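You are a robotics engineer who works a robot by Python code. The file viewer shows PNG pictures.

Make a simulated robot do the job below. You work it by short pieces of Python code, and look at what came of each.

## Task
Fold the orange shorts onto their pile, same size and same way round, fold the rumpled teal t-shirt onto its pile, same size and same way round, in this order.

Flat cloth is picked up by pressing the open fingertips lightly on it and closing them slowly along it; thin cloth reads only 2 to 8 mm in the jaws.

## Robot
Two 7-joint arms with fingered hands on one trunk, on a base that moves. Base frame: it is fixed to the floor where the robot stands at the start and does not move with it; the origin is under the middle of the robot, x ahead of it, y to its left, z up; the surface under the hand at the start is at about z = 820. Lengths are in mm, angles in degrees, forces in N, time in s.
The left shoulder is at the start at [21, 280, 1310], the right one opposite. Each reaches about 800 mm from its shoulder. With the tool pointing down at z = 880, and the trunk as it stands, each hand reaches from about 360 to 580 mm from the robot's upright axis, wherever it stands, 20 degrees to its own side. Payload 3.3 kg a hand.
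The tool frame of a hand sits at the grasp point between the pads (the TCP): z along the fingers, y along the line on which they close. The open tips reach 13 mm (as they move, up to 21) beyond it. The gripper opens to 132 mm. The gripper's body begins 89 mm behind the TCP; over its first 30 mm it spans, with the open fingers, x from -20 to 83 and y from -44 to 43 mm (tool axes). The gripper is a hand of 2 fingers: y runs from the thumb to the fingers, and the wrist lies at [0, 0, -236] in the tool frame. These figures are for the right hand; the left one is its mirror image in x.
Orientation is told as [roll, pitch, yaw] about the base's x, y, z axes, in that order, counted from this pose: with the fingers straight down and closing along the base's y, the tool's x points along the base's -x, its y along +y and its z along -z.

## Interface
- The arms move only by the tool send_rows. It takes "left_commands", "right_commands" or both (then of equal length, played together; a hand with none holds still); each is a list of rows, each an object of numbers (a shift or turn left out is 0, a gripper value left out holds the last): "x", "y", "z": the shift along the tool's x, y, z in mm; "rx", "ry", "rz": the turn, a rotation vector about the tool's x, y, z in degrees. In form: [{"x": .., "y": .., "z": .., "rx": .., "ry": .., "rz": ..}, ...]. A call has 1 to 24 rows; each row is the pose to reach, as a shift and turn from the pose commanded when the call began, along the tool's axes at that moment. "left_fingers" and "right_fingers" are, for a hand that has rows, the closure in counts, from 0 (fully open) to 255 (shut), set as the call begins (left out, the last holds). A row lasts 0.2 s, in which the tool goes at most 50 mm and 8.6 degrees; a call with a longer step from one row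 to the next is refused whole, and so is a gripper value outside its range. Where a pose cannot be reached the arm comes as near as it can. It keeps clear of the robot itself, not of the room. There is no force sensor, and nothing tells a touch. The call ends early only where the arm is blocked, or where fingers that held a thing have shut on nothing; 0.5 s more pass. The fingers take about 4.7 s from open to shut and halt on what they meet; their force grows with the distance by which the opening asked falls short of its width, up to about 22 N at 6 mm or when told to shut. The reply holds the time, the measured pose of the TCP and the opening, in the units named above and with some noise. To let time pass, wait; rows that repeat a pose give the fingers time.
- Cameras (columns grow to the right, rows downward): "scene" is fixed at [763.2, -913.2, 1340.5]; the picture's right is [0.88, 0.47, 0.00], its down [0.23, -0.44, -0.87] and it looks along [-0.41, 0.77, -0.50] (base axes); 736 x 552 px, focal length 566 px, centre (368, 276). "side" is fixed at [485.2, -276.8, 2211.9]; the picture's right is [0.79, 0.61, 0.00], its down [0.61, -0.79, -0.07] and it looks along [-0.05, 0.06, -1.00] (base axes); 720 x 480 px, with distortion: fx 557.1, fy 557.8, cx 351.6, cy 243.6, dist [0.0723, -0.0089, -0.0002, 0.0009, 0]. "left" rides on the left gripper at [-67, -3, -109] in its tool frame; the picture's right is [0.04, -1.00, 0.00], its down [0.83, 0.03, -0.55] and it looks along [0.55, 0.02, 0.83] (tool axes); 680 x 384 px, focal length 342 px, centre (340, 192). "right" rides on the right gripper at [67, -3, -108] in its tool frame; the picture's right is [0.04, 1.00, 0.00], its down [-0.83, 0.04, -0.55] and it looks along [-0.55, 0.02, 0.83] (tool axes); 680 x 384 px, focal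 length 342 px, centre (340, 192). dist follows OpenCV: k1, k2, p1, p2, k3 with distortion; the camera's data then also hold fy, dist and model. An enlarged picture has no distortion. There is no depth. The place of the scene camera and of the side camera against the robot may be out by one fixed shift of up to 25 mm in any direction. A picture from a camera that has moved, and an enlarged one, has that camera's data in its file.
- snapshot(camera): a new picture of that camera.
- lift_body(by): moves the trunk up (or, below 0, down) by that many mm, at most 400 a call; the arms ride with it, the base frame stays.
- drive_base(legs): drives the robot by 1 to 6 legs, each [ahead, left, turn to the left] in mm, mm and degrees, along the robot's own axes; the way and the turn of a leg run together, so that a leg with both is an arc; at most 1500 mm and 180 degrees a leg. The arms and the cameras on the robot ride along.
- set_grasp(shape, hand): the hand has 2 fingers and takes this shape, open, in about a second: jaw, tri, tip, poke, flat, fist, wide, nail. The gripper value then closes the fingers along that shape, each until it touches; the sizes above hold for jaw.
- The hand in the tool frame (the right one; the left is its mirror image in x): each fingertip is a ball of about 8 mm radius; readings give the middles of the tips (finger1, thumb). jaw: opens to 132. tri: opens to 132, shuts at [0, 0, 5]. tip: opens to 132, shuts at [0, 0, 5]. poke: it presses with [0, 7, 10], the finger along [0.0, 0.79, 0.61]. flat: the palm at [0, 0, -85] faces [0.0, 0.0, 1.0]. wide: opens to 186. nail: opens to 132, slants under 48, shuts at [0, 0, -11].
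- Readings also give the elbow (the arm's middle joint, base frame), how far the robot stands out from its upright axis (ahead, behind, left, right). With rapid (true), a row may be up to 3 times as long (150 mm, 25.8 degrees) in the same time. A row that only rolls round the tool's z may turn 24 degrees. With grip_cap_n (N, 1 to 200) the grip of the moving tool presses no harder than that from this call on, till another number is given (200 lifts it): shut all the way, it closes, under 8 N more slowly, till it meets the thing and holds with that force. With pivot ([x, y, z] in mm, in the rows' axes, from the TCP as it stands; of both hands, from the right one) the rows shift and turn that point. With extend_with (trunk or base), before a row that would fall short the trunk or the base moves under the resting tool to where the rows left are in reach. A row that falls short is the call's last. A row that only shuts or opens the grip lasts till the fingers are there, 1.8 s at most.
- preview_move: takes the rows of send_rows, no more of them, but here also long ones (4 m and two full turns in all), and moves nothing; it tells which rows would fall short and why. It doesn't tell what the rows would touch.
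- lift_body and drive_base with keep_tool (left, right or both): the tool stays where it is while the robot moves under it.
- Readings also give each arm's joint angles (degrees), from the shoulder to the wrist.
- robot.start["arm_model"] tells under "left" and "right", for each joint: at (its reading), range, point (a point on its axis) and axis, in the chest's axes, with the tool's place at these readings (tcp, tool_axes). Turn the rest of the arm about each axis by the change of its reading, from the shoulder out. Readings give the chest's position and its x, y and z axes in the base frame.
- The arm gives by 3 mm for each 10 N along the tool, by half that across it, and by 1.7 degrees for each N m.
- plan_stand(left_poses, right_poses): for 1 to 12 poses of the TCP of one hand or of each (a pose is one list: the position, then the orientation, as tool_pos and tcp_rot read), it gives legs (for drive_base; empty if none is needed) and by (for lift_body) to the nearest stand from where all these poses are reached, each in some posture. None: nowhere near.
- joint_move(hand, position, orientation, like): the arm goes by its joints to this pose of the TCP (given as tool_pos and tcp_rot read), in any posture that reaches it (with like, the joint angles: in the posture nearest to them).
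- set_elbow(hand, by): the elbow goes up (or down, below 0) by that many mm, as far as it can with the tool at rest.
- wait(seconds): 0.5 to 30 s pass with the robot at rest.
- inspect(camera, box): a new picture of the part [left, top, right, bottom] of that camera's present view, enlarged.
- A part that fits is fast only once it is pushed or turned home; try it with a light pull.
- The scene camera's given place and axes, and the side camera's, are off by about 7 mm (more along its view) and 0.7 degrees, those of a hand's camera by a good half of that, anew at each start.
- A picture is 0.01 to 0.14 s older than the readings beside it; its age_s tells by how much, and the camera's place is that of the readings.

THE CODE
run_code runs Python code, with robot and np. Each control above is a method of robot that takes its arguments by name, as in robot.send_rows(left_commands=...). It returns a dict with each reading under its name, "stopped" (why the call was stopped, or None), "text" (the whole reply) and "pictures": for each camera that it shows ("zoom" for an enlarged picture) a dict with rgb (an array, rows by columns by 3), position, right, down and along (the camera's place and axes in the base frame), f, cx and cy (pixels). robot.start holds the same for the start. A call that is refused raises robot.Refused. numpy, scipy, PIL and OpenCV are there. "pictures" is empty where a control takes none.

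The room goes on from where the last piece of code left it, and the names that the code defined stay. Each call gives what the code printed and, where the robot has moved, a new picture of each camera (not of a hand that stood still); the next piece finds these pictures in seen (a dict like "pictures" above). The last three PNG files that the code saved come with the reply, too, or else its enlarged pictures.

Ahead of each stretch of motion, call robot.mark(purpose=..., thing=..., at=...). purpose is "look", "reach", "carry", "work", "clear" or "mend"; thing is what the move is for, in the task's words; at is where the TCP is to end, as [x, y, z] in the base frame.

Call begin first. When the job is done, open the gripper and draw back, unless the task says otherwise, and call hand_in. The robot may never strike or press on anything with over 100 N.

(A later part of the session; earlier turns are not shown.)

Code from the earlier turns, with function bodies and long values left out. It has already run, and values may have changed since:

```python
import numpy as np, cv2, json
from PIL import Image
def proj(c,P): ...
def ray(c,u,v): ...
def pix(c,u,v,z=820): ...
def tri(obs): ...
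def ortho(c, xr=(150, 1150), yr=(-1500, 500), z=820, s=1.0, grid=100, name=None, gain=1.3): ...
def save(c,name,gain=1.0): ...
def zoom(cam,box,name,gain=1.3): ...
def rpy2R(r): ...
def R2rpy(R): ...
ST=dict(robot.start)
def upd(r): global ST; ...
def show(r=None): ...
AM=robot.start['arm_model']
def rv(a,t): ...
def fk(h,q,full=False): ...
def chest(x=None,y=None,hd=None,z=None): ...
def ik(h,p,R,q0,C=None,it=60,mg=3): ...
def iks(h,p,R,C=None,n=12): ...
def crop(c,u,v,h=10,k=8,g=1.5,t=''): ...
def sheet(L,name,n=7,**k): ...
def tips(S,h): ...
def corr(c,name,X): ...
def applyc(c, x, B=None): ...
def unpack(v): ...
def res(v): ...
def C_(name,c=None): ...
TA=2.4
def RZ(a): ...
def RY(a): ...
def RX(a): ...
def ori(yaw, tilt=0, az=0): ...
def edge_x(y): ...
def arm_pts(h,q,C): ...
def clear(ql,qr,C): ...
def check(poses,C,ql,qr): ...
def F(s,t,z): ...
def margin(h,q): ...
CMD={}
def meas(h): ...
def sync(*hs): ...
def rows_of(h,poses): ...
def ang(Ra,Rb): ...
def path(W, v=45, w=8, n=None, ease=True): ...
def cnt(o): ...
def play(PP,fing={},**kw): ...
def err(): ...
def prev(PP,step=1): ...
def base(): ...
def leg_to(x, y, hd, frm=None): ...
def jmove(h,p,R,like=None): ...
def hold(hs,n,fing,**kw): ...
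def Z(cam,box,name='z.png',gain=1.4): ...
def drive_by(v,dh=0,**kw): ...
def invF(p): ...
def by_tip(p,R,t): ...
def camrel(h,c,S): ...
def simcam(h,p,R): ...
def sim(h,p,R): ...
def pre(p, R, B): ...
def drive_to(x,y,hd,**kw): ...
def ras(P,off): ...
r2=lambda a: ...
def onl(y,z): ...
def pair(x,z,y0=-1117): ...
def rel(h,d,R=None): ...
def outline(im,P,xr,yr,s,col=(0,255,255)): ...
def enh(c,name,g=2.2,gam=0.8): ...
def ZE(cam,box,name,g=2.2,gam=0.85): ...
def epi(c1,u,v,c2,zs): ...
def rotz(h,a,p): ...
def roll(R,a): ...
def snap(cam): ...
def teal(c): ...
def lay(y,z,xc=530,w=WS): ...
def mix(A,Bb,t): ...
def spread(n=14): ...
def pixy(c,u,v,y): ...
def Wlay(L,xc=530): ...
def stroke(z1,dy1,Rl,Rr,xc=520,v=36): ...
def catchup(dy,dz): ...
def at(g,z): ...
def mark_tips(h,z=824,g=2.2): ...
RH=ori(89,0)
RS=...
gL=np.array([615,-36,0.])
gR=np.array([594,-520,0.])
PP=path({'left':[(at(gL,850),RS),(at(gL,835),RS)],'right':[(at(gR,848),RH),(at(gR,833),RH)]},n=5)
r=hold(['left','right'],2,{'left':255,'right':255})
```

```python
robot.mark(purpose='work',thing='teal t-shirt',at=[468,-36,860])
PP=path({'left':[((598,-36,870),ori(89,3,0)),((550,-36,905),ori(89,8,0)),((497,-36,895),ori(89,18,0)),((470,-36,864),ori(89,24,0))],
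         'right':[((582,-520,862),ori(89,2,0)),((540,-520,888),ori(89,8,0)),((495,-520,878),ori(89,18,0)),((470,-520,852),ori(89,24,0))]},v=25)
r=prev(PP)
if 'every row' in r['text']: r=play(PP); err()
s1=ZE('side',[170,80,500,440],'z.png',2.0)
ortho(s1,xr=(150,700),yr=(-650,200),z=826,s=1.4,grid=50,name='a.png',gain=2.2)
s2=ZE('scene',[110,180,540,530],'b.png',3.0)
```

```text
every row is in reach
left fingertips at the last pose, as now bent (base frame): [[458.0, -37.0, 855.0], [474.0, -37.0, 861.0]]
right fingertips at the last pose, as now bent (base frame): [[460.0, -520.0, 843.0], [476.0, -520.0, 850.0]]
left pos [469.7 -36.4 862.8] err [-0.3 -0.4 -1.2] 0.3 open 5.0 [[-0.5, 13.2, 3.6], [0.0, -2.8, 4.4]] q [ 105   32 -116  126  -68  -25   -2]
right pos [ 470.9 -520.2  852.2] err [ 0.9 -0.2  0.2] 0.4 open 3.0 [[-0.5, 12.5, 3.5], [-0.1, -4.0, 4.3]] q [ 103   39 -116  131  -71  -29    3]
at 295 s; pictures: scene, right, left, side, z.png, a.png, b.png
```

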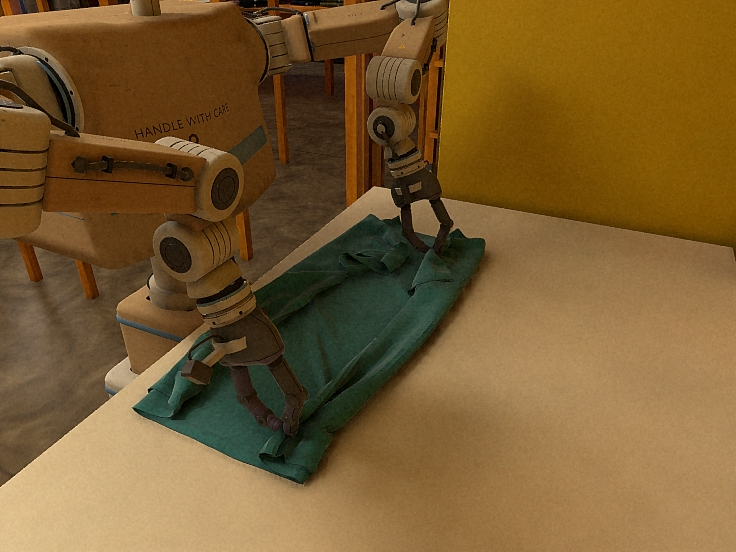

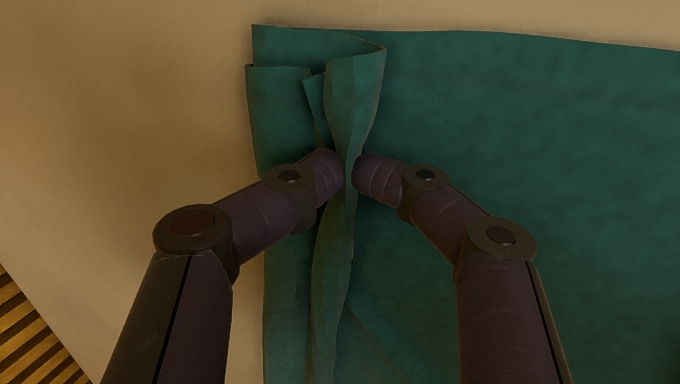

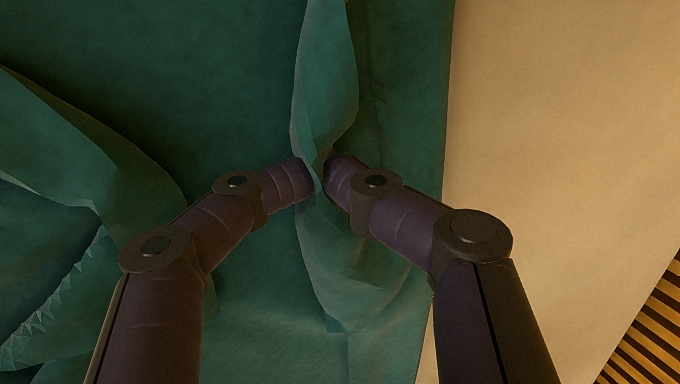

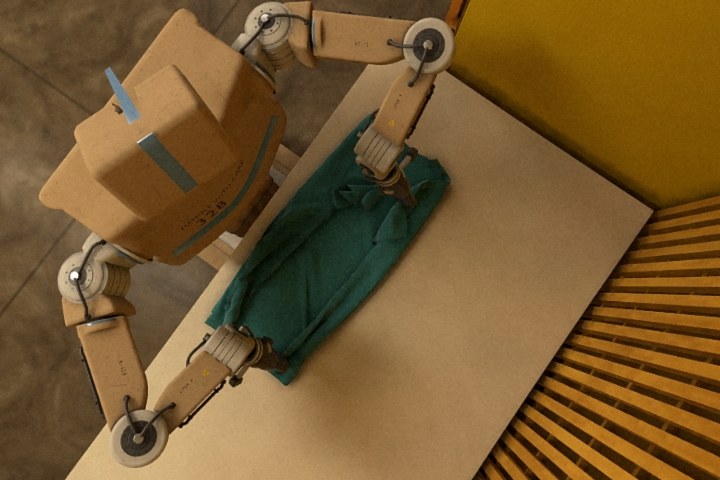

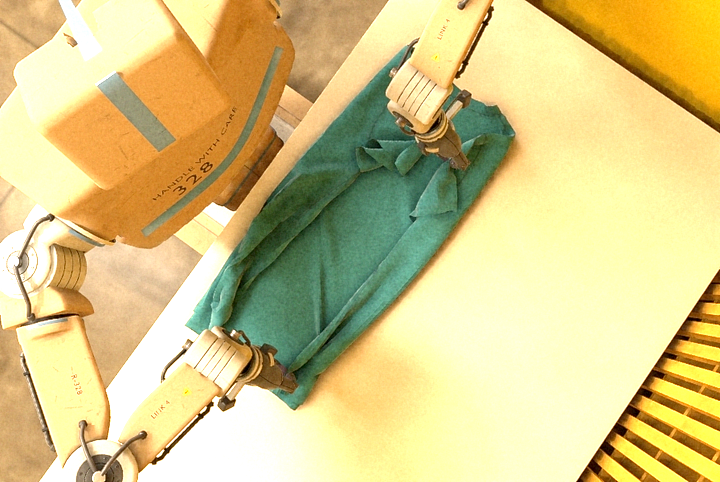

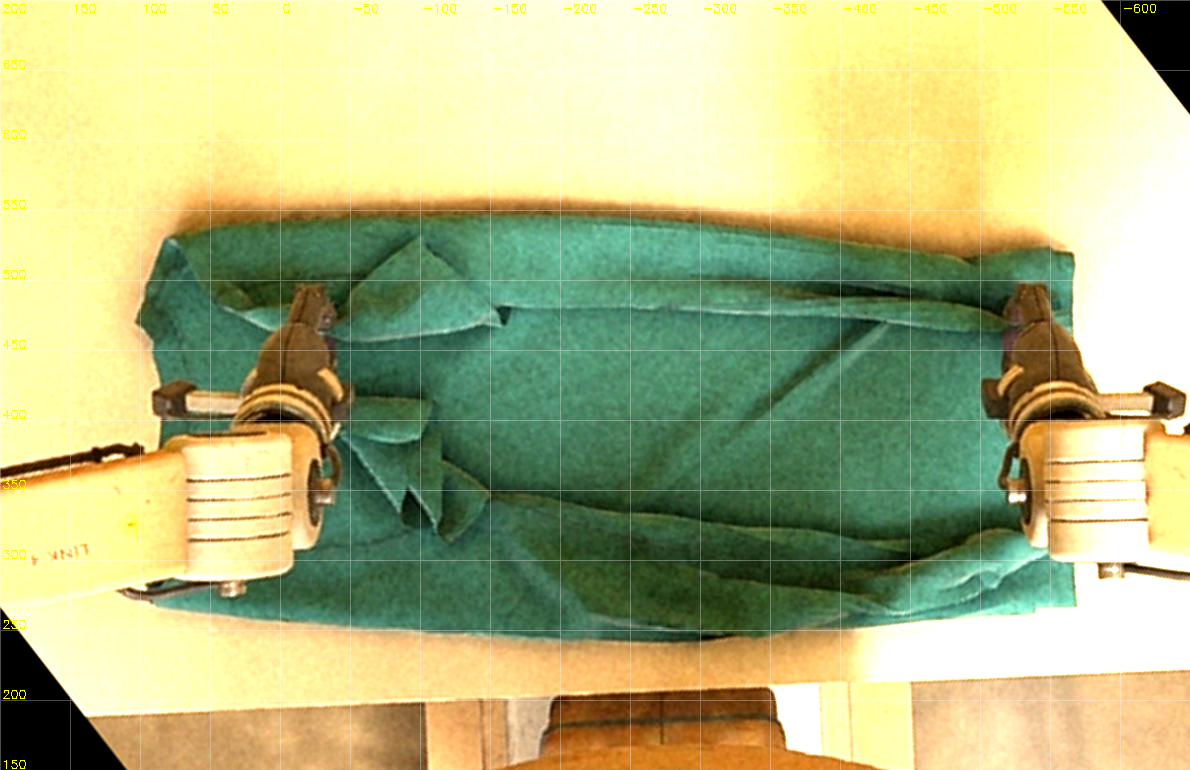

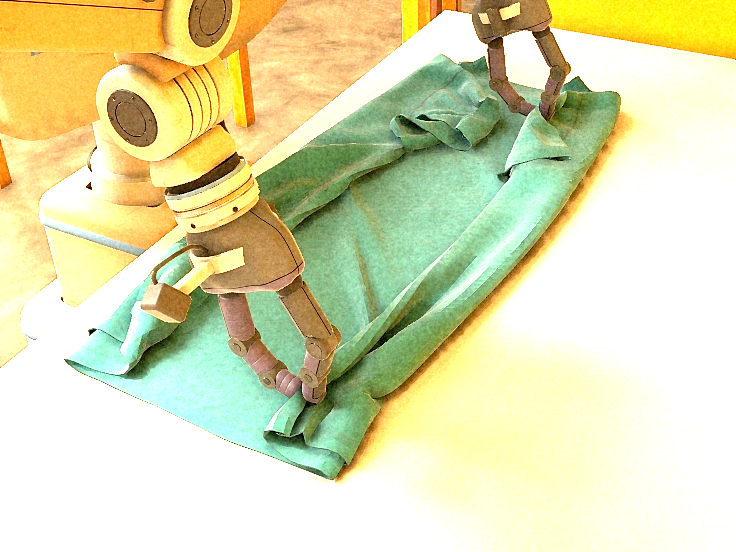

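```python
show()
print(base())
c=snap('side'); ortho(c,(150,850),(-750,300),z=828,s=1.0,grid=50,name='o1.png')
c=snap('scene'); ortho(c,(150,850),(-750,300),z=828,s=1.0,grid=50,name='o2.png')
```

```text
left [469.7, -36.4, 862.8] [-23.7, -0.5, 89.2] open 5.0 q [105.0, 31.5, -115.5, 125.5, -68.0, -25.2, -2.4] elb [341.0, 148.0, 1225.0]
right [470.9, -520.2, 852.2] [-23.6, -0.4, 89.1] open 3.0 q [102.8, 38.7, -115.9, 130.8, -70.8, -29.3, 2.9] elb [363.0, -706.0, 1211.1]
base [83.6, -277.3, 2.5] chest [86.7, -275.4, 1176.7] travel [-459.0, 302.0] t 294.3 stopped None
(np.float64(80.59802184926913), np.float64(-273.2725925054181), np.float64(2.580695373880615))
at 295 s; pictures: o1.png, o2.png
```

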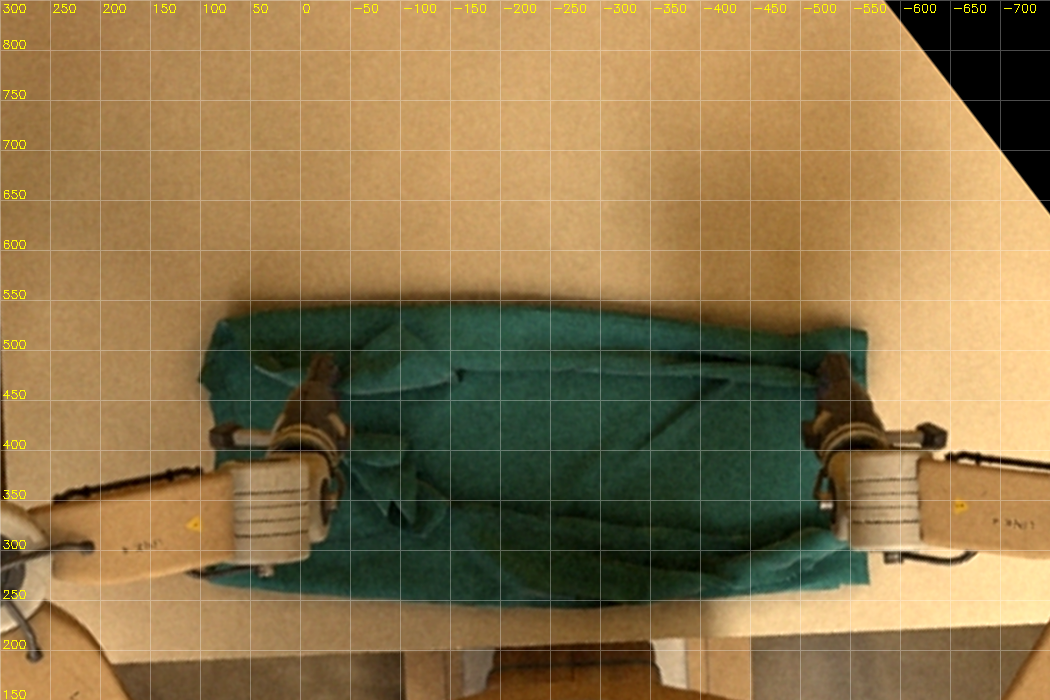

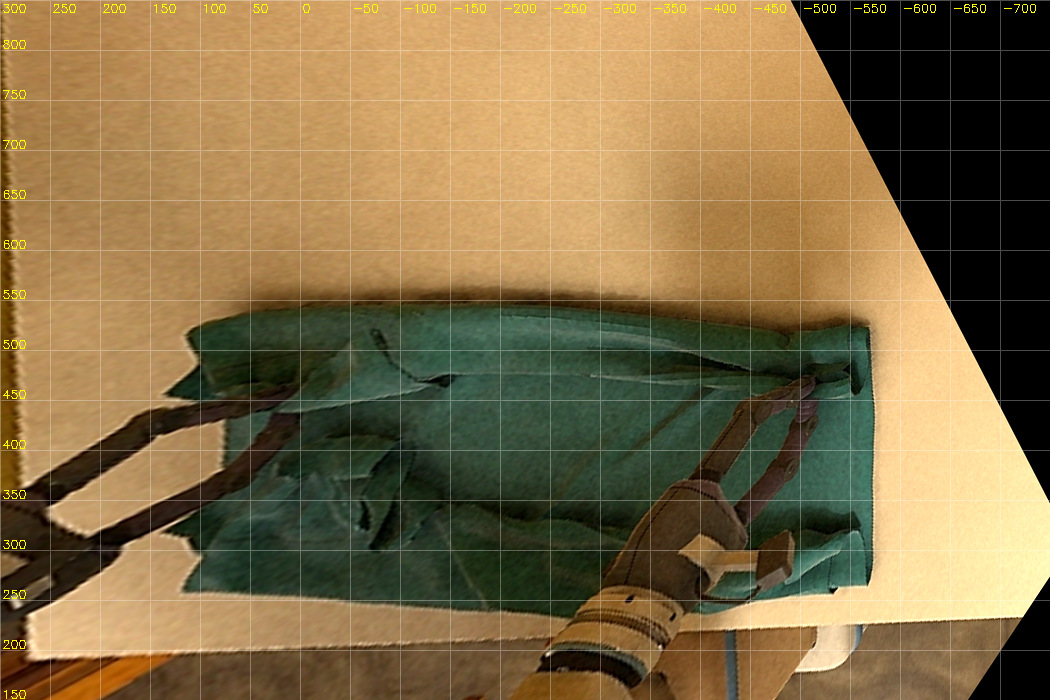

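```python
c=snap('scene')
uv=proj(c,np.array([[560,130,830],[240,130,830],[560,-600,830],[240,-600,830]],float)); print(uv)
ZE('scene',[uv[:,0].min()-10,uv[:,1].min()-30,uv[:,0].max()+10,uv[:,1].max()+10],'z1.png')
c=snap('side')
uv=proj(c,np.array([[570,130,830],[230,130,830],[570,-600,830],[230,-600,830]],float)); print(uv)
z=ZE('side',[uv[:,0].min(),uv[:,1].min(),uv[:,0].max(),uv[:,1].max()],'z2.png')
ortho(z,(200,600),(-620,160),z=830,s=1.6,grid=50,name='o1.png',gain=2.0)
```

```text
[[505.77246402 238.4111882 ]
 [365.03966703 208.92851399]
 [315.56640513 518.51321276]
 [ 96.32927168 415.88324723]]
[[475.19340124 173.84634577]
 [367.12121166  91.94475662]
 [293.6254315  410.51981479]
 [184.07584053 323.28901657]]
at 295 s; pictures: z1.png, z2.png, o1.png
```

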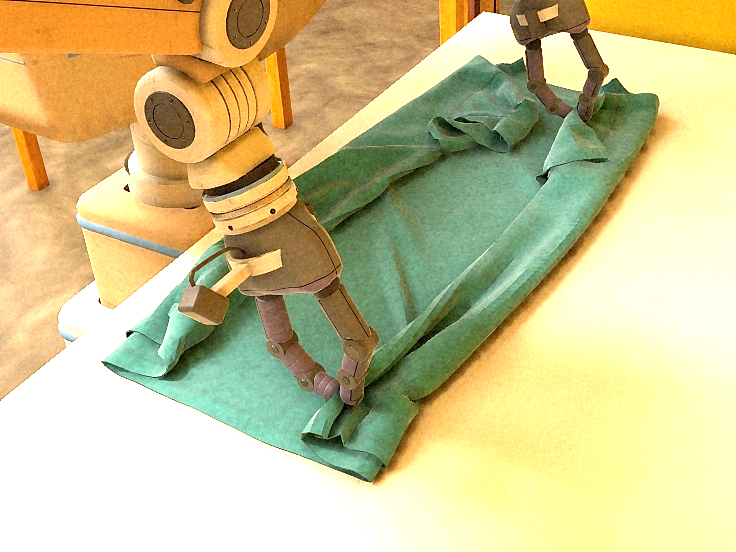

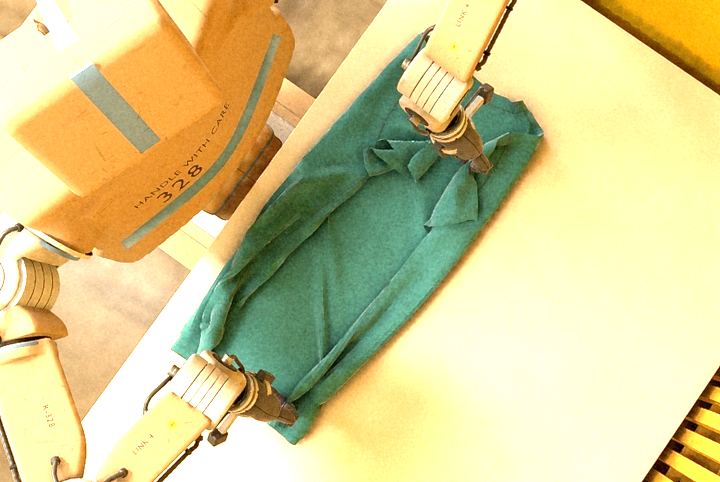

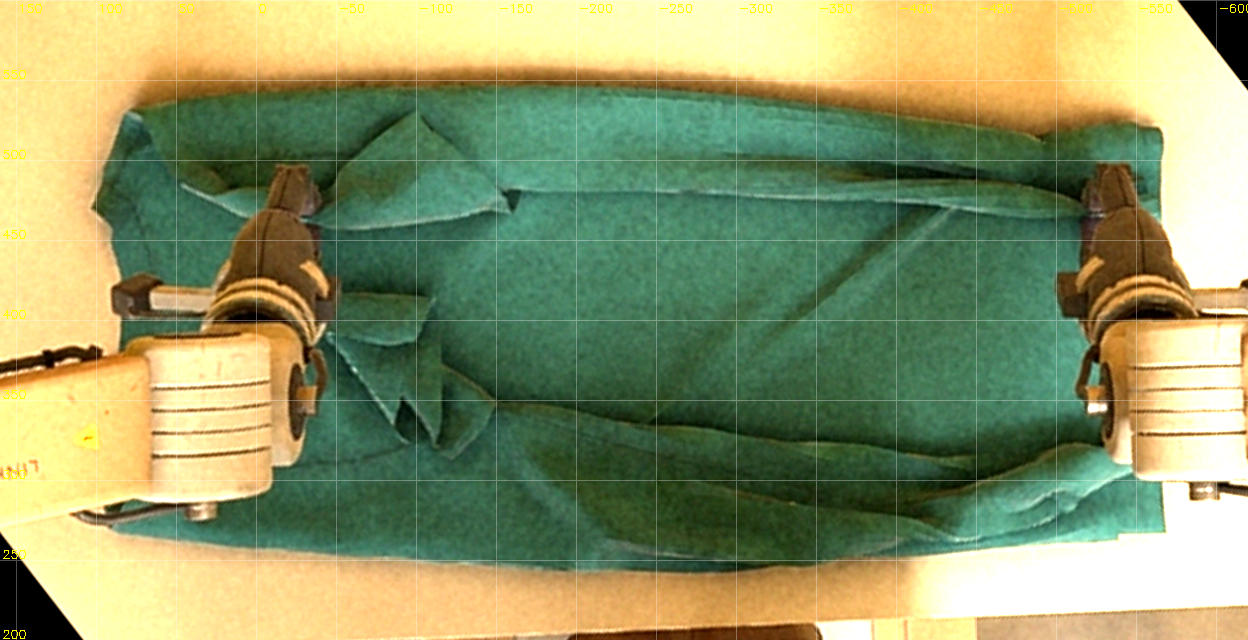

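```python
robot.mark(purpose='work',thing='teal t-shirt',at=[446.0,-32.0,856.0])
PP=path({'left':[rel('left',(-24,4,-5))],'right':[rel('right',(-7,-2,0))]},v=10,n=3)
play(PP); show()
c=snap('side')
uv=proj(c,np.array([[570,130,830],[230,130,830],[570,-600,830],[230,-600,830]],float))
BOX=[uv[:,0].min(),uv[:,1].min(),uv[:,0].max(),uv[:,1].max()]
z=ZE('side',BOX,'z2.png')
ortho(z,(200,600),(-620,160),z=830,s=1.6,grid=50,name='o1.png',gain=2.0)
ZE('scene',[86,178,516,528],'z1.png',1.8)
```

```text
left [446.0, -32.3, 857.7] [-23.8, -0.5, 89.2] open 5.0 q [104.4, 32.0, -116.4, 131.2, -69.8, -28.4, 2.8] elb [340.0, 150.0, 1222.0]
right [463.5, -522.4, 851.8] [-23.6, -0.4, 89.1] open 3.0 q [102.8, 39.1, -116.2, 132.6, -71.4, -30.1, 4.4] elb [362.0, -707.0, 1211.0]
base [83.6, -277.3, 2.5] chest [86.4, -275.3, 1176.7] travel [-459.0, 302.0] t 295.5 stopped None
at 296 s; pictures: scene, right, left, side, z2.png, o1.png, z1.png
```

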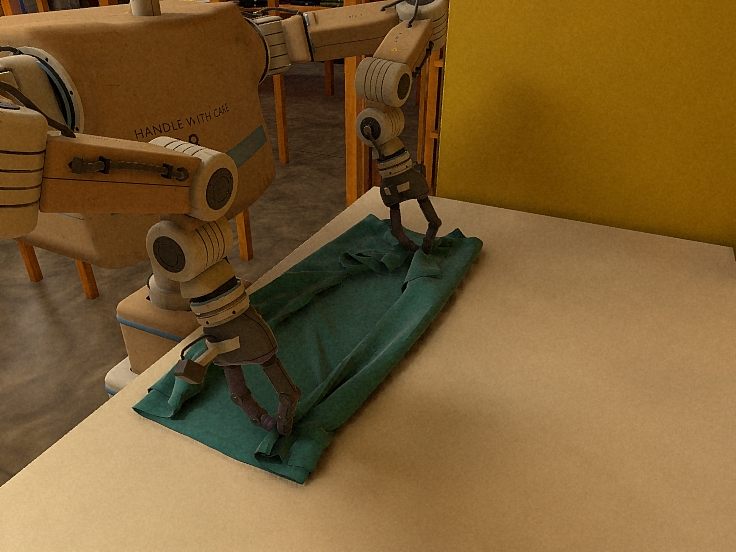

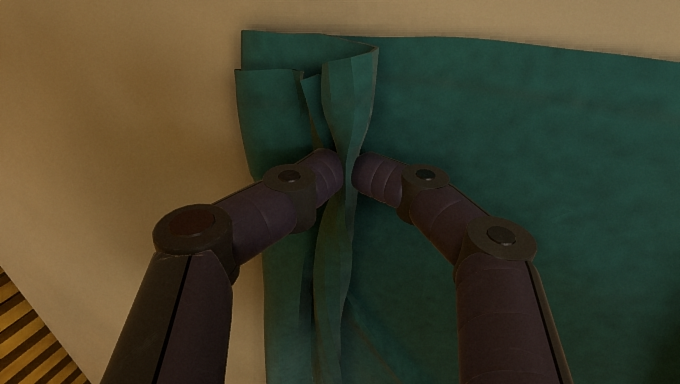

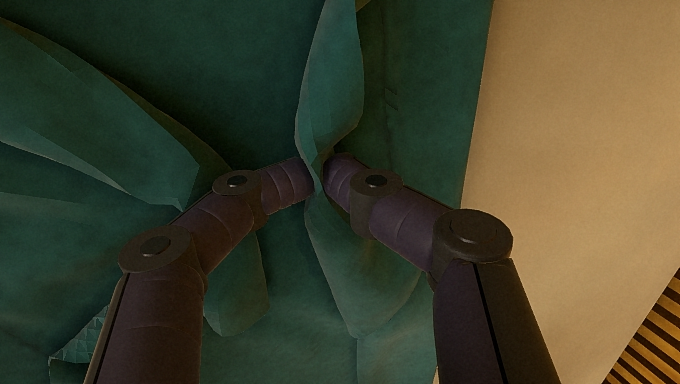

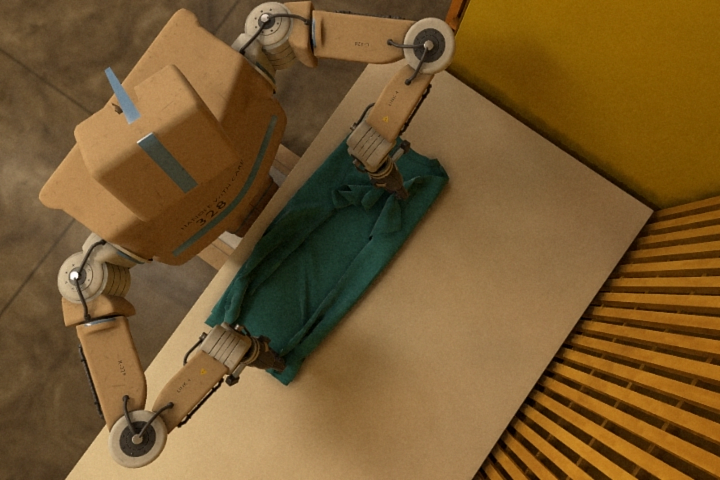

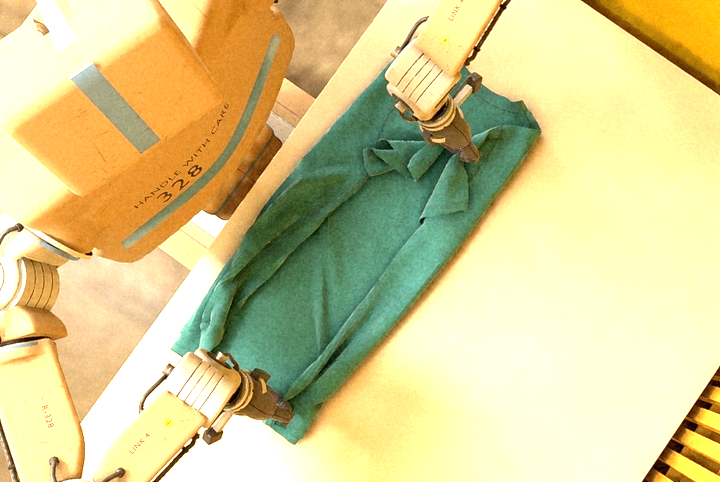

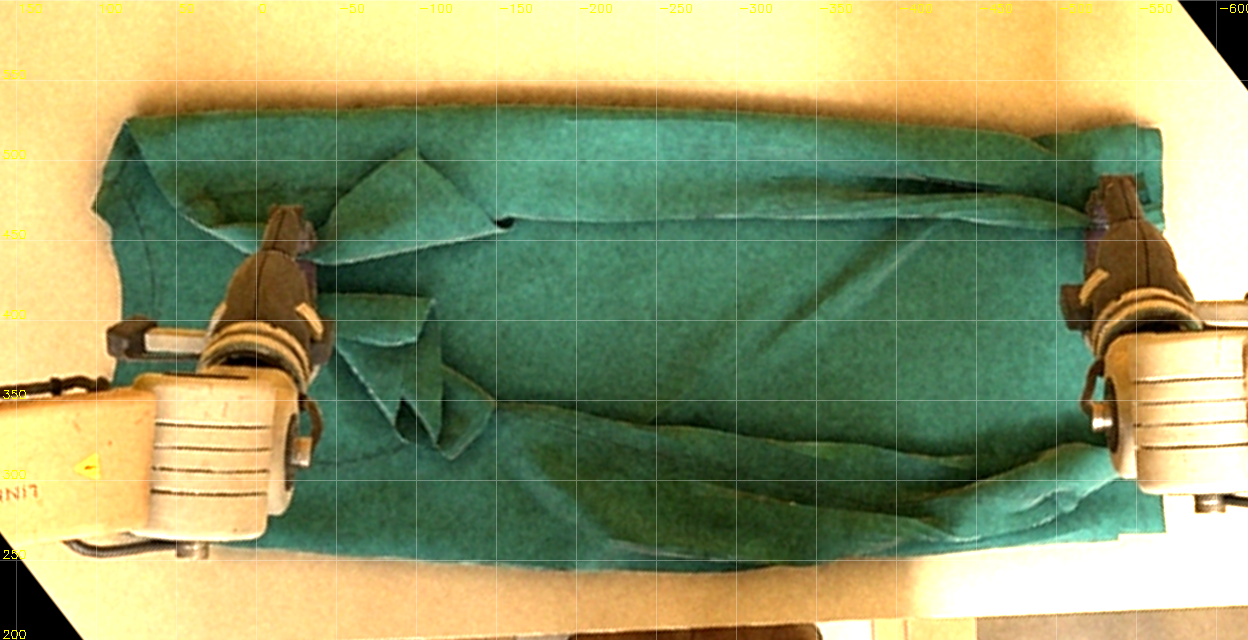

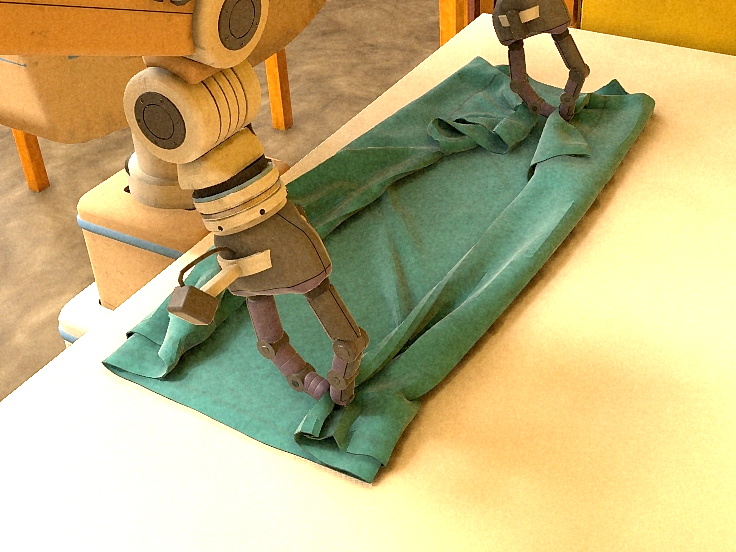

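```python
robot.mark(purpose='clear',thing='teal t-shirt',at=[425.0,-32.0,930.0])
PP=path({'left':[rel('left',(-4,0,-5))],'right':[rel('right',(-3,0,-2))]},n=1)
play(PP)
PP=path({'left':[rel('left',(-16,0,2))],'right':[rel('right',(-16,0,3))]},n=6,ease=False)
play(PP,{'left':cnt(42),'right':cnt(42)})
PP=path({'left':[rel('left',(-4,0,25)),rel('left',(-10,0,80))],'right':[rel('right',(-4,0,25)),rel('right',(-10,0,80))]},v=30)
play(PP); show()
z=ZE('side',BOX,'z2.png')
ortho(z,(200,600),(-620,160),z=830,s=1.6,grid=50,name='o1.png',gain=2.0)
ZE('scene',[86,178,516,528],'z1.png',1.8)
```

```text
left [416.2, -32.4, 935.2] [-23.9, -0.4, 89.1] open 42.6 q [122.8, 31.6, -114.9, 144.2, -71.3, -13.7, 15.7] elb [314.0, 146.0, 1302.0]
right [437.0, -521.9, 926.6] [-23.7, -0.2, 89.1] open 42.2 q [140.7, 22.5, -146.2, 144.4, -43.5, -17.9, 15.4] elb [317.0, -642.0, 1369.0]
base [83.6, -277.3, 2.5] chest [86.1, -275.6, 1176.7] travel [-459.0, 302.0] t 299.5 stopped None
at 300 s; pictures: scene, right, left, side, z2.png, o1.png, z1.png
```

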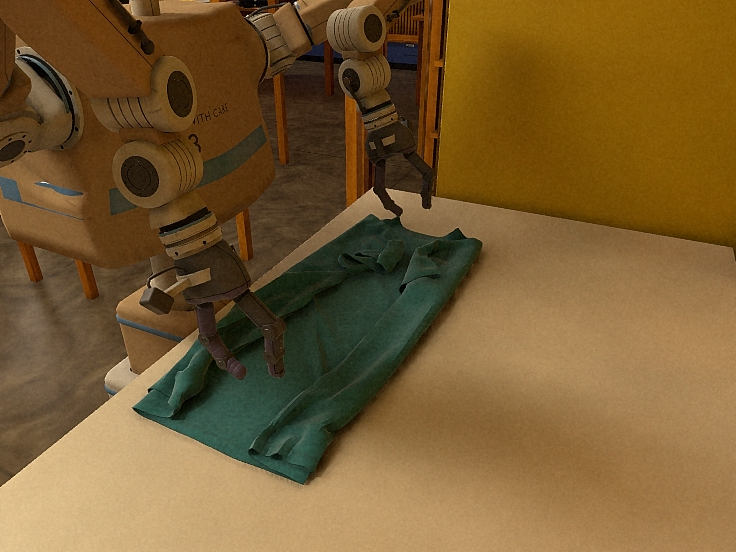

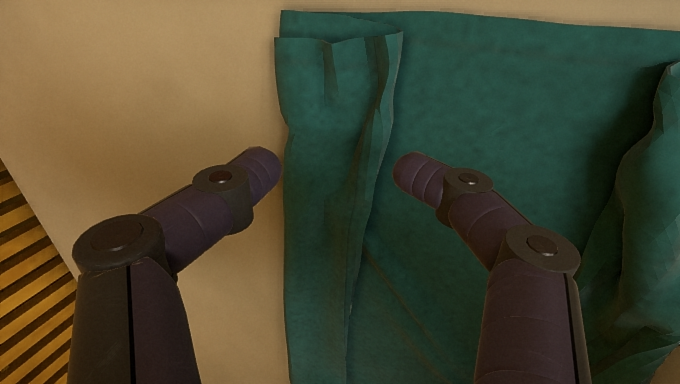

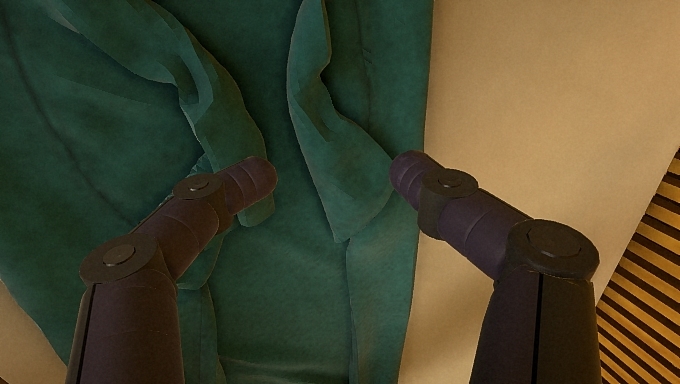

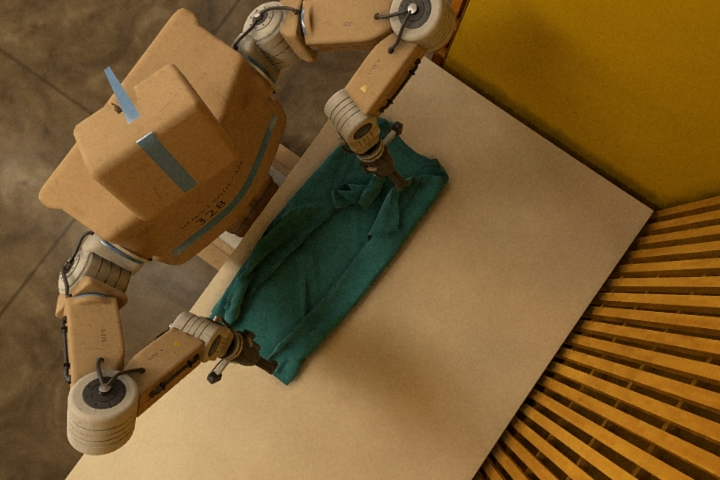

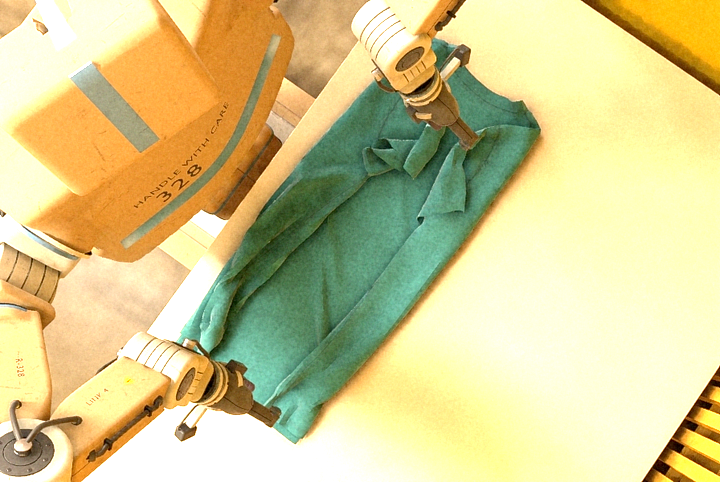

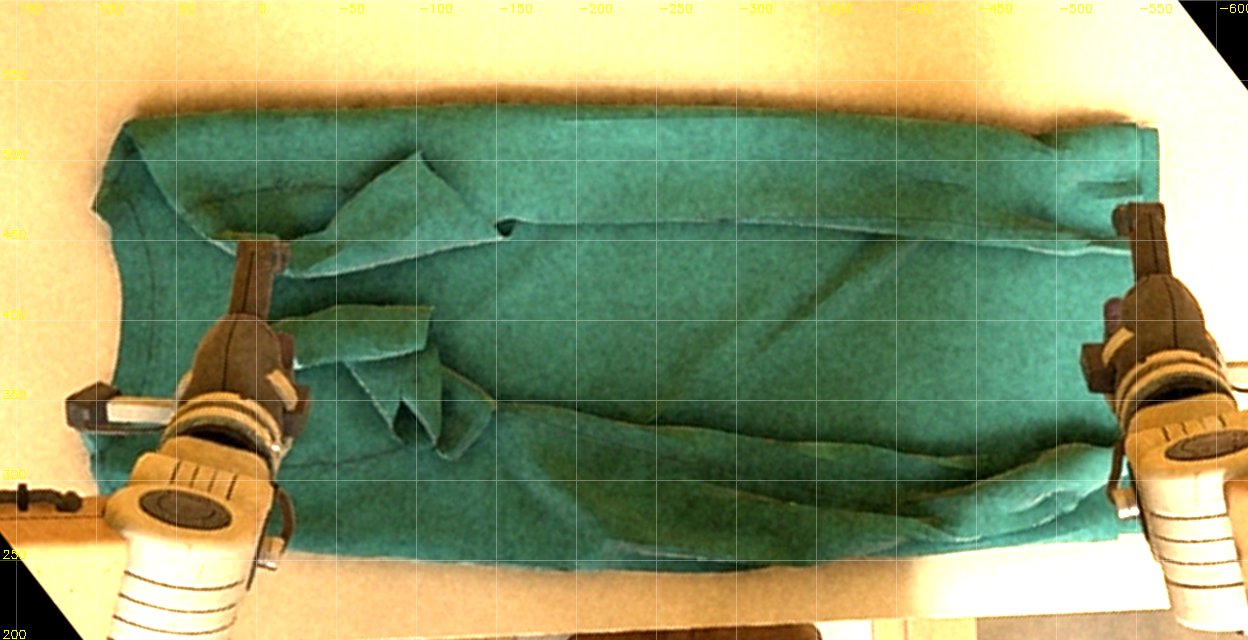

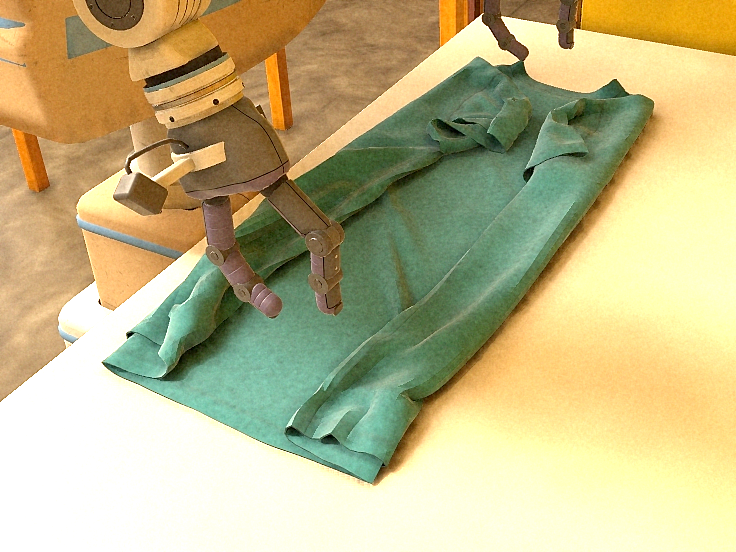

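```python
z=ZE('scene',[115,340,245,438],'z1.png',2.4)
ortho(z,(230,380),(-590,-400),z=830,s=4,grid=25,name='o1.png',gain=2.6)
c=snap('right'); a=ortho(c,(230,560),(-600,-380),z=828,s=2.5,grid=25,name='o2.png',gain=2.6)
```

```text
at 300 s; pictures: z1.png, o1.png, o2.png
```

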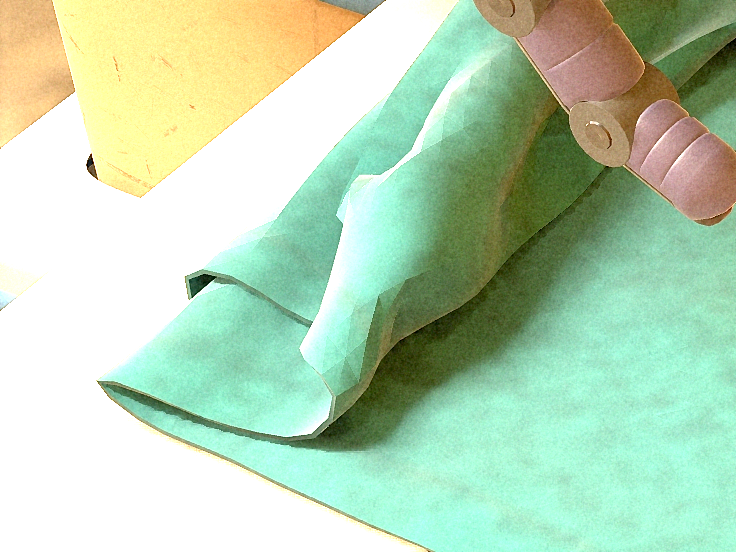

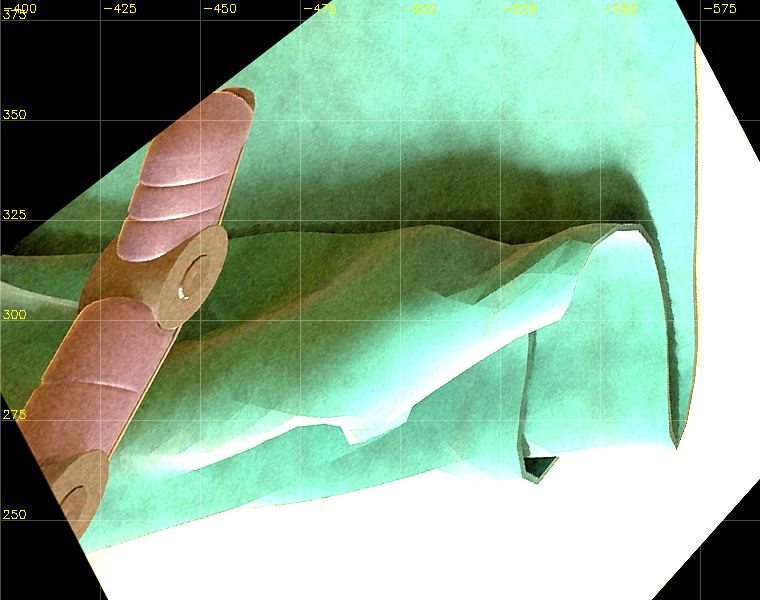

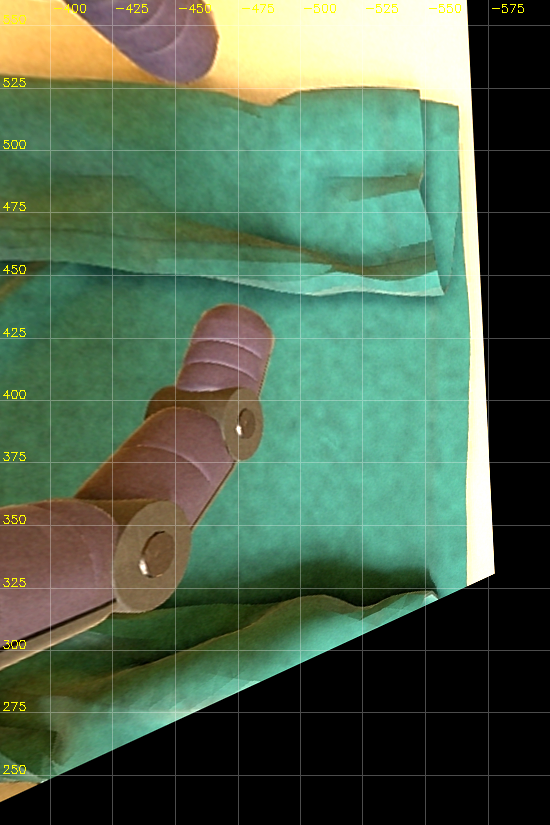

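```python
print(AM['left']['range']); print(AM['right']['range'])
ql0=np.array(ST['left_joint angles']); qr0=np.array(ST['right_joint angles'])
for by,hd,zt in ((-800,45,1178),(-800,45,1230),(-830,55,1200)):
  for yl in (180,0):
    print('--- base y',by,'hd',hd,'z',zt,'left yaw',yl)
    C=chest(edge_x(by)-155,by,hd,zt)
    poses=[((200,-430,940),ori(155 if yl else 70,10,20),(495,-630,930),ori(155,20,20)),
           ((290,-520,880),ori(yl,10,0),(492,-520,880),ori(180,15,0)),
           ((290,-520,833),ori(yl,10,0),(492,-520,833),ori(180,15,0)),
           ((292,-400,975),ori(yl,15,30),(494,-400,975),ori(180,20,40)),
           ((294,-340,865),ori(yl,15,40),(496,-340,865),ori(180,28,60))]
    check(poses,C,ql0,qr0)
```

```text
[[-66.0, 170.0], [-23.0, 147.0], [-147.0, 147.0], [2.0, 144.0], [-84.0, 84.0], [-115.0, 115.0], [-172.0, 172.0]]
[[-66.0, 170.0], [-23.0, 147.0], [-147.0, 147.0], [2.0, 144.0], [-84.0, 84.0], [-115.0, 115.0], [-172.0, 172.0]]
--- base y -800 hd 45 z 1178 left yaw 180
[0. 0. 0. 0.] [ 119   26 -111  124  -66    7   27] [ 132    1 -139  113  -46    8   -8] [223. 104.  51. 149.]
[0. 0. 0. 0.] [ 106    3 -109  105  -63    2   57] [ 111  -19 -144   62  -51   32  -50] [ 42.  75.  39. 101.]
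[0. 0. 0. 0.] [ 100    2 -114  102  -59   -3   54] [ 103  -20 -144   57  -53   27  -53] [42. 77. 45. 54.]
[ 0.  0. 41.  3.] [ 119   15 -111  101  -67   11   41] [ 117  -20 -143   52  -44   37  -50] [ 82.  90.  30. 186.]
[ 0.  0. 53.  2.] [ 105   15 -121   89  -58    1   30] [  90  -20 -128   27  -48   15  -71] [118. 103.  44.  65.]
--- base y -800 hd 45 z 1178 left yaw 0
[0. 0. 0. 0.] [ 119   26 -112  124  -66    7  -58] [ 132    1 -139  113  -46    8   -8] [223. 104.  51. 149.]
[0. 0. 0. 0.] [ 111    2 -115  106  -56    4 -121] [ 111  -19 -144   62  -51   32  -50] [ 42.  68.  39. 101.]
[0. 0. 0. 0.] [ 104    0 -120  103  -53   -1 -123] [ 103  -20 -144   57  -53   27  -53] [43. 71. 45. 54.]
[ 0.  0. 41.  3.] [ 124   13 -118  102  -60   14 -136] [ 117  -20 -143   52  -44   37  -50] [ 71.  84.  30. 186.]
[ 0.  0. 53.  2.] [ 109   13 -128   90  -52    4 -147] [  90  -20 -128   27  -48   15  -71] [95. 96. 44. 65.]
--- base y -800 hd 45 z 1230 left yaw 180
[0. 0. 0. 0.] [ 111   25 -115  123  -63   -2   25] [ 123   -1 -141  110  -45    0   -7] [219. 116.  51. 149.]
[0. 0. 0. 0.] [  98    2 -112  102  -61   -5   53] [ 102  -20 -144   56  -53   27  -53] [ 42.  78.  45. 101.]
[0. 0. 2. 0.] [  92    1 -117   97  -57   -9   49] [  93  -20 -144   49  -54   22  -57] [41. 77. 46. 54.]
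[ 0.  0. 47.  3.] [ 112   15 -112  101  -65    3   41] [ 102  -20 -127   35  -65   24  -72] [ 83.  96.  42. 182.]
[ 0.  0. 53.  2.] [  98   14 -122   85  -55   -4   27] [  86  -20 -138   31  -38   14  -62] [123. 104.  43.  70.]
--- base y -800 hd 45 z 1230 left yaw 0
[0. 0. 0. 0.] [ 111   25 -115  123  -63   -2  -60] [ 123   -1 -141  110  -45    0   -7] [219. 116.  51. 149.]
[0. 0. 0. 0.] [ 103    0 -119  103  -53   -2 -124] [ 102  -20 -144   56  -53   27  -53] [ 43.  72.  45. 101.]
[0. 0. 2. 0.] [  96   -2 -124   98  -50   -6 -127] [  93  -20 -144   49  -54   22  -57] [43. 72. 46. 54.]
[ 0.  0. 47.  3.] [ 117   12 -121  102  -57    6 -136] [ 102  -20 -127   35  -65   24  -72] [ 78.  86.  42. 182.]
[ 0.  0. 53.  2.] [ 102   11 -130   86  -48    0 -149] [  86  -20 -138   31  -38   14  -62] [94. 97. 43. 70.]
--- base y -830 hd 55 z 1200 left yaw 180
[0. 0. 0. 0.] [ 112   17 -112  106  -64    8    9] [ 130    5 -143  117  -47    3   -1] [219. 101.  63. 149.]
[0. 0. 0. 0.] [ 100   -4 -109   88  -63    4   38] [ 109  -10 -144   69  -52   26  -45] [ 49.  65.  52. 101.]
[0. 0. 0. 0.] [  94   -5 -113   84  -59    0   35] [ 101  -10 -144   63  -52   22  -47] [50. 65. 58. 54.]
[0. 0. 4. 1.] [ 112    4 -110   80  -66   13   24] [ 107  -20 -144   32  -57   38  -61] [ 53.  69.  42. 193.]
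[ 0.  0. 12.  2.] [  98    0 -121   62  -56    9   12] [  87  -20 -144   19  -40   23  -59] [89. 74. 44. 80.]
--- base y -830 hd 55 z 1200 left yaw 0
[0. 0. 0. 0.] [ 114   16 -114  106  -62    9  -76] [ 130    5 -143  117  -47    3   -1] [219.  99.  63. 149.]
[0. 0. 0. 0.] [ 109   -7 -121   91  -49   11 -135] [ 109  -10 -144   69  -52   26  -45] [ 50.  54.  52. 101.]
[0. 0. 0. 0.] [ 102   -9 -125   87  -46    7 -137] [ 101  -10 -144   63  -52   22  -47] [51. 57. 58. 54.]
[0. 0. 4. 1.] [ 120    0 -125   84  -51   20 -148] [ 107  -20 -144   32  -57   38  -61] [ 53.  56.  42. 193.]
[ 0.  0. 12.  2.] [ 104   -3 -135   66  -43   17 -157] [  87  -20 -144   19  -40   23  -59] [68. 67. 44. 80.]
at 300 s; pictures: none, as the robot has not moved
```

```python
for by,hd,zt in ((-760,45,1178),(-780,55,1178),(-800,60,1178),(-820,65,1178),(-840,72,1178)):
    print('--- base y',by,'hd',hd,'z',zt)
    C=chest(edge_x(by)-152,by,hd,zt)
    poses=[((290,-520,880),ori(180,10,0),(492,-520,880),ori(180,10,0)),
           ((290,-520,833),ori(180,10,0),(492,-520,833),ori(180,10,0)),
           ((296,-420,970),ori(180,15,60),(498,-420,970),ori(180,20,80)),
           ((304,-370,865),ori(180,15,70),(506,-370,865),ori(180,22,85))]
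    check(poses,C,ql0,qr0)
```

```text
--- base y -760 hd 45 z 1178
[0. 0. 0. 0.] [ 106   -2 -108  107  -64    1   64] [ 117  -11 -144   79  -43   29  -45] [ 72.  63.  42. 103.]
[0. 0. 0. 0.] [ 100   -4 -113  104  -61   -5   62] [ 109  -11 -144   75  -44   24  -47] [69. 66. 51. 56.]
[0. 0. 0. 0.] [ 121    0 -108  100  -74   13   53] [ 120   -4 -135   69  -37   29  -50] [100.  53.  48. 189.]
[0. 0. 0. 0.] [ 107   -1 -120   89  -66    4   44] [  99  -13 -143   42  -29   32  -54] [92. 67. 55. 83.]
--- base y -780 hd 55 z 1178
[0. 0. 0. 0.] [ 105   -9 -107   94  -63    6   49] [ 119    0 -144   89  -45   23  -40] [ 79.  53.  58. 103.]
[0. 0. 0. 0.] [  99  -10 -112   91  -59    1   47] [ 111    0 -144   85  -45   18  -41] [80. 55. 66. 56.]
[0. 0. 0. 0.] [ 119   -9 -110   84  -71   16   38] [ 123    8 -137   81  -38   23  -45] [106.  36.  69. 189.]
[0. 0. 0. 0.] [ 105  -13 -123   69  -63   11   29] [ 104    0 -141   60  -30   21  -49] [101.  50.  73.  83.]
--- base y -800 hd 60 z 1178
[0. 0. 0. 0.] [ 104  -12 -108   86  -62    9   40] [ 119    4 -144   90  -47   22  -38] [ 80.  49.  67. 103.]
[0. 0. 0. 0.] [  98  -13 -113   83  -59    5   38] [ 111    4 -144   87  -47   17  -39] [83. 52. 75. 56.]
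[0. 0. 0. 0.] [ 118  -14 -111   73  -70   19   28] [ 124   12 -138   83  -40   21  -44] [107.  31.  79. 189.]
[0. 0. 0. 0.] [ 102  -20 -125   55  -62   16   19] [ 105    5 -141   62  -31   19  -48] [101.  42.  82.  83.]
--- base y -820 hd 65 z 1178
[0. 0. 0. 0.] [ 104  -16 -109   76  -62   13   31] [ 119    9 -144   92  -49   21  -37] [ 82.  44.  77. 103.]
[0. 0. 0. 0.] [  98  -18 -114   74  -58    9   29] [ 111    8 -144   88  -48   16  -38] [84. 46. 84. 56.]
[1. 0. 0. 0.] [ 110  -20 -102   54  -80   12   10] [ 124   16 -138   84  -42   20  -43] [105.  31.  90. 189.]
[25.  2.  0.  0.] [ 76 -20 -43  24 -77 -62 -40] [ 105   10 -141   65  -32   17  -48] [136.  43.  92.  83.]
--- base y -840 hd 72 z 1178
[14.  1.  0.  0.] [ 91 -20 -91  59 -79   1   7] [ 120   17 -144   96  -52   18  -36] [ 98.  42.  97. 101.]
[18.  1.  0.  0.] [ 81 -20 -87  54 -79 -10   0] [ 112   16 -144   93  -50   13  -36] [104.  40. 102.  53.]
[22.  4.  0.  0.] [ 112  -20 -108   57  -71   17    8] [ 126   24 -139   89  -45   16  -42] [147.  30. 111. 186.]
[54.  4.  0.  0.] [ 70 -20 -34  31 -70 -71 -54] [ 107   19 -141   71  -34   13  -47] [176.  39. 110.  79.]
at 300 s; pictures: none, as the robot has not moved
```

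```python
robot.mark(purpose='reach',thing='teal t-shirt',at=[290.0,-520.0,833.0])
drive_to(62,-775,52)
RL=ori(180,10,0); RR=ori(180,10,0)
GL=np.array([290,-520.]); GR=np.array([492,-520.])
PP=path({'left':[((250,-490,915),mix(CMD['left'][1],RL,0.8)),(at(GL,880),RL)],'right':[((490,-550,910),mix(CMD['right'][1],RR,0.8)),(at(GR,880),RR)]},v=42)
r=prev(PP)
if 'every row' in r['text']:
    play(PP,{'left':cnt(48),'right':cnt(44)}); err(); show()
    Image.fromarray(np.vstack([mark_tips('left',830),mark_tips('right',828)])).save('m.png')
```

```text
base [  67.2 -771.5   53.5]
every row is in reach
left fingertips at the last pose, as now bent (base frame): [[291.0, -549.0, 875.0], [291.0, -490.0, 875.0]]
right fingertips at the last pose, as now bent (base frame): [[493.0, -549.0, 875.0], [493.0, -490.0, 875.0]]
left pos [ 290. -520.  880.] err [0. 0. 0.] 0.2 open 48.2 [[0.4, 32.8, 5.4], [0.1, -31.7, 3.7]] q [ 107   -8 -106   96  -64    5   52]
right pos [ 491.9 -520.1  880.2] err [-0.1 -0.1  0.2] 0.1 open 43.2 [[1.3, 29.4, 5.3], [-0.4, -30.8, 5.3]] q [ 114    6 -128   86  -62   17  -49]
left [290.0, -520.0, 880.0] [0.2, 10.1, -179.9] open 48.2 q [106.6, -8.5, -106.2, 96.0, -63.7, 4.7, 52.2] elb [78.0, -408.0, 1243.0]
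right [491.9, -520.1, 880.2] [0.1, 10.0, -179.9] open 43.2 q [113.8, 6.1, -128.5, 85.9, -62.5, 16.7, -49.3] elb [480.0, -704.0, 1271.0]
base [66.8, -775.8, 53.4] chest [74.0, -767.3, 1177.2] travel [-458.0, 302.0] t 305.8 stopped None
at 306 s; pictures: scene, right, left, side, m.png
```

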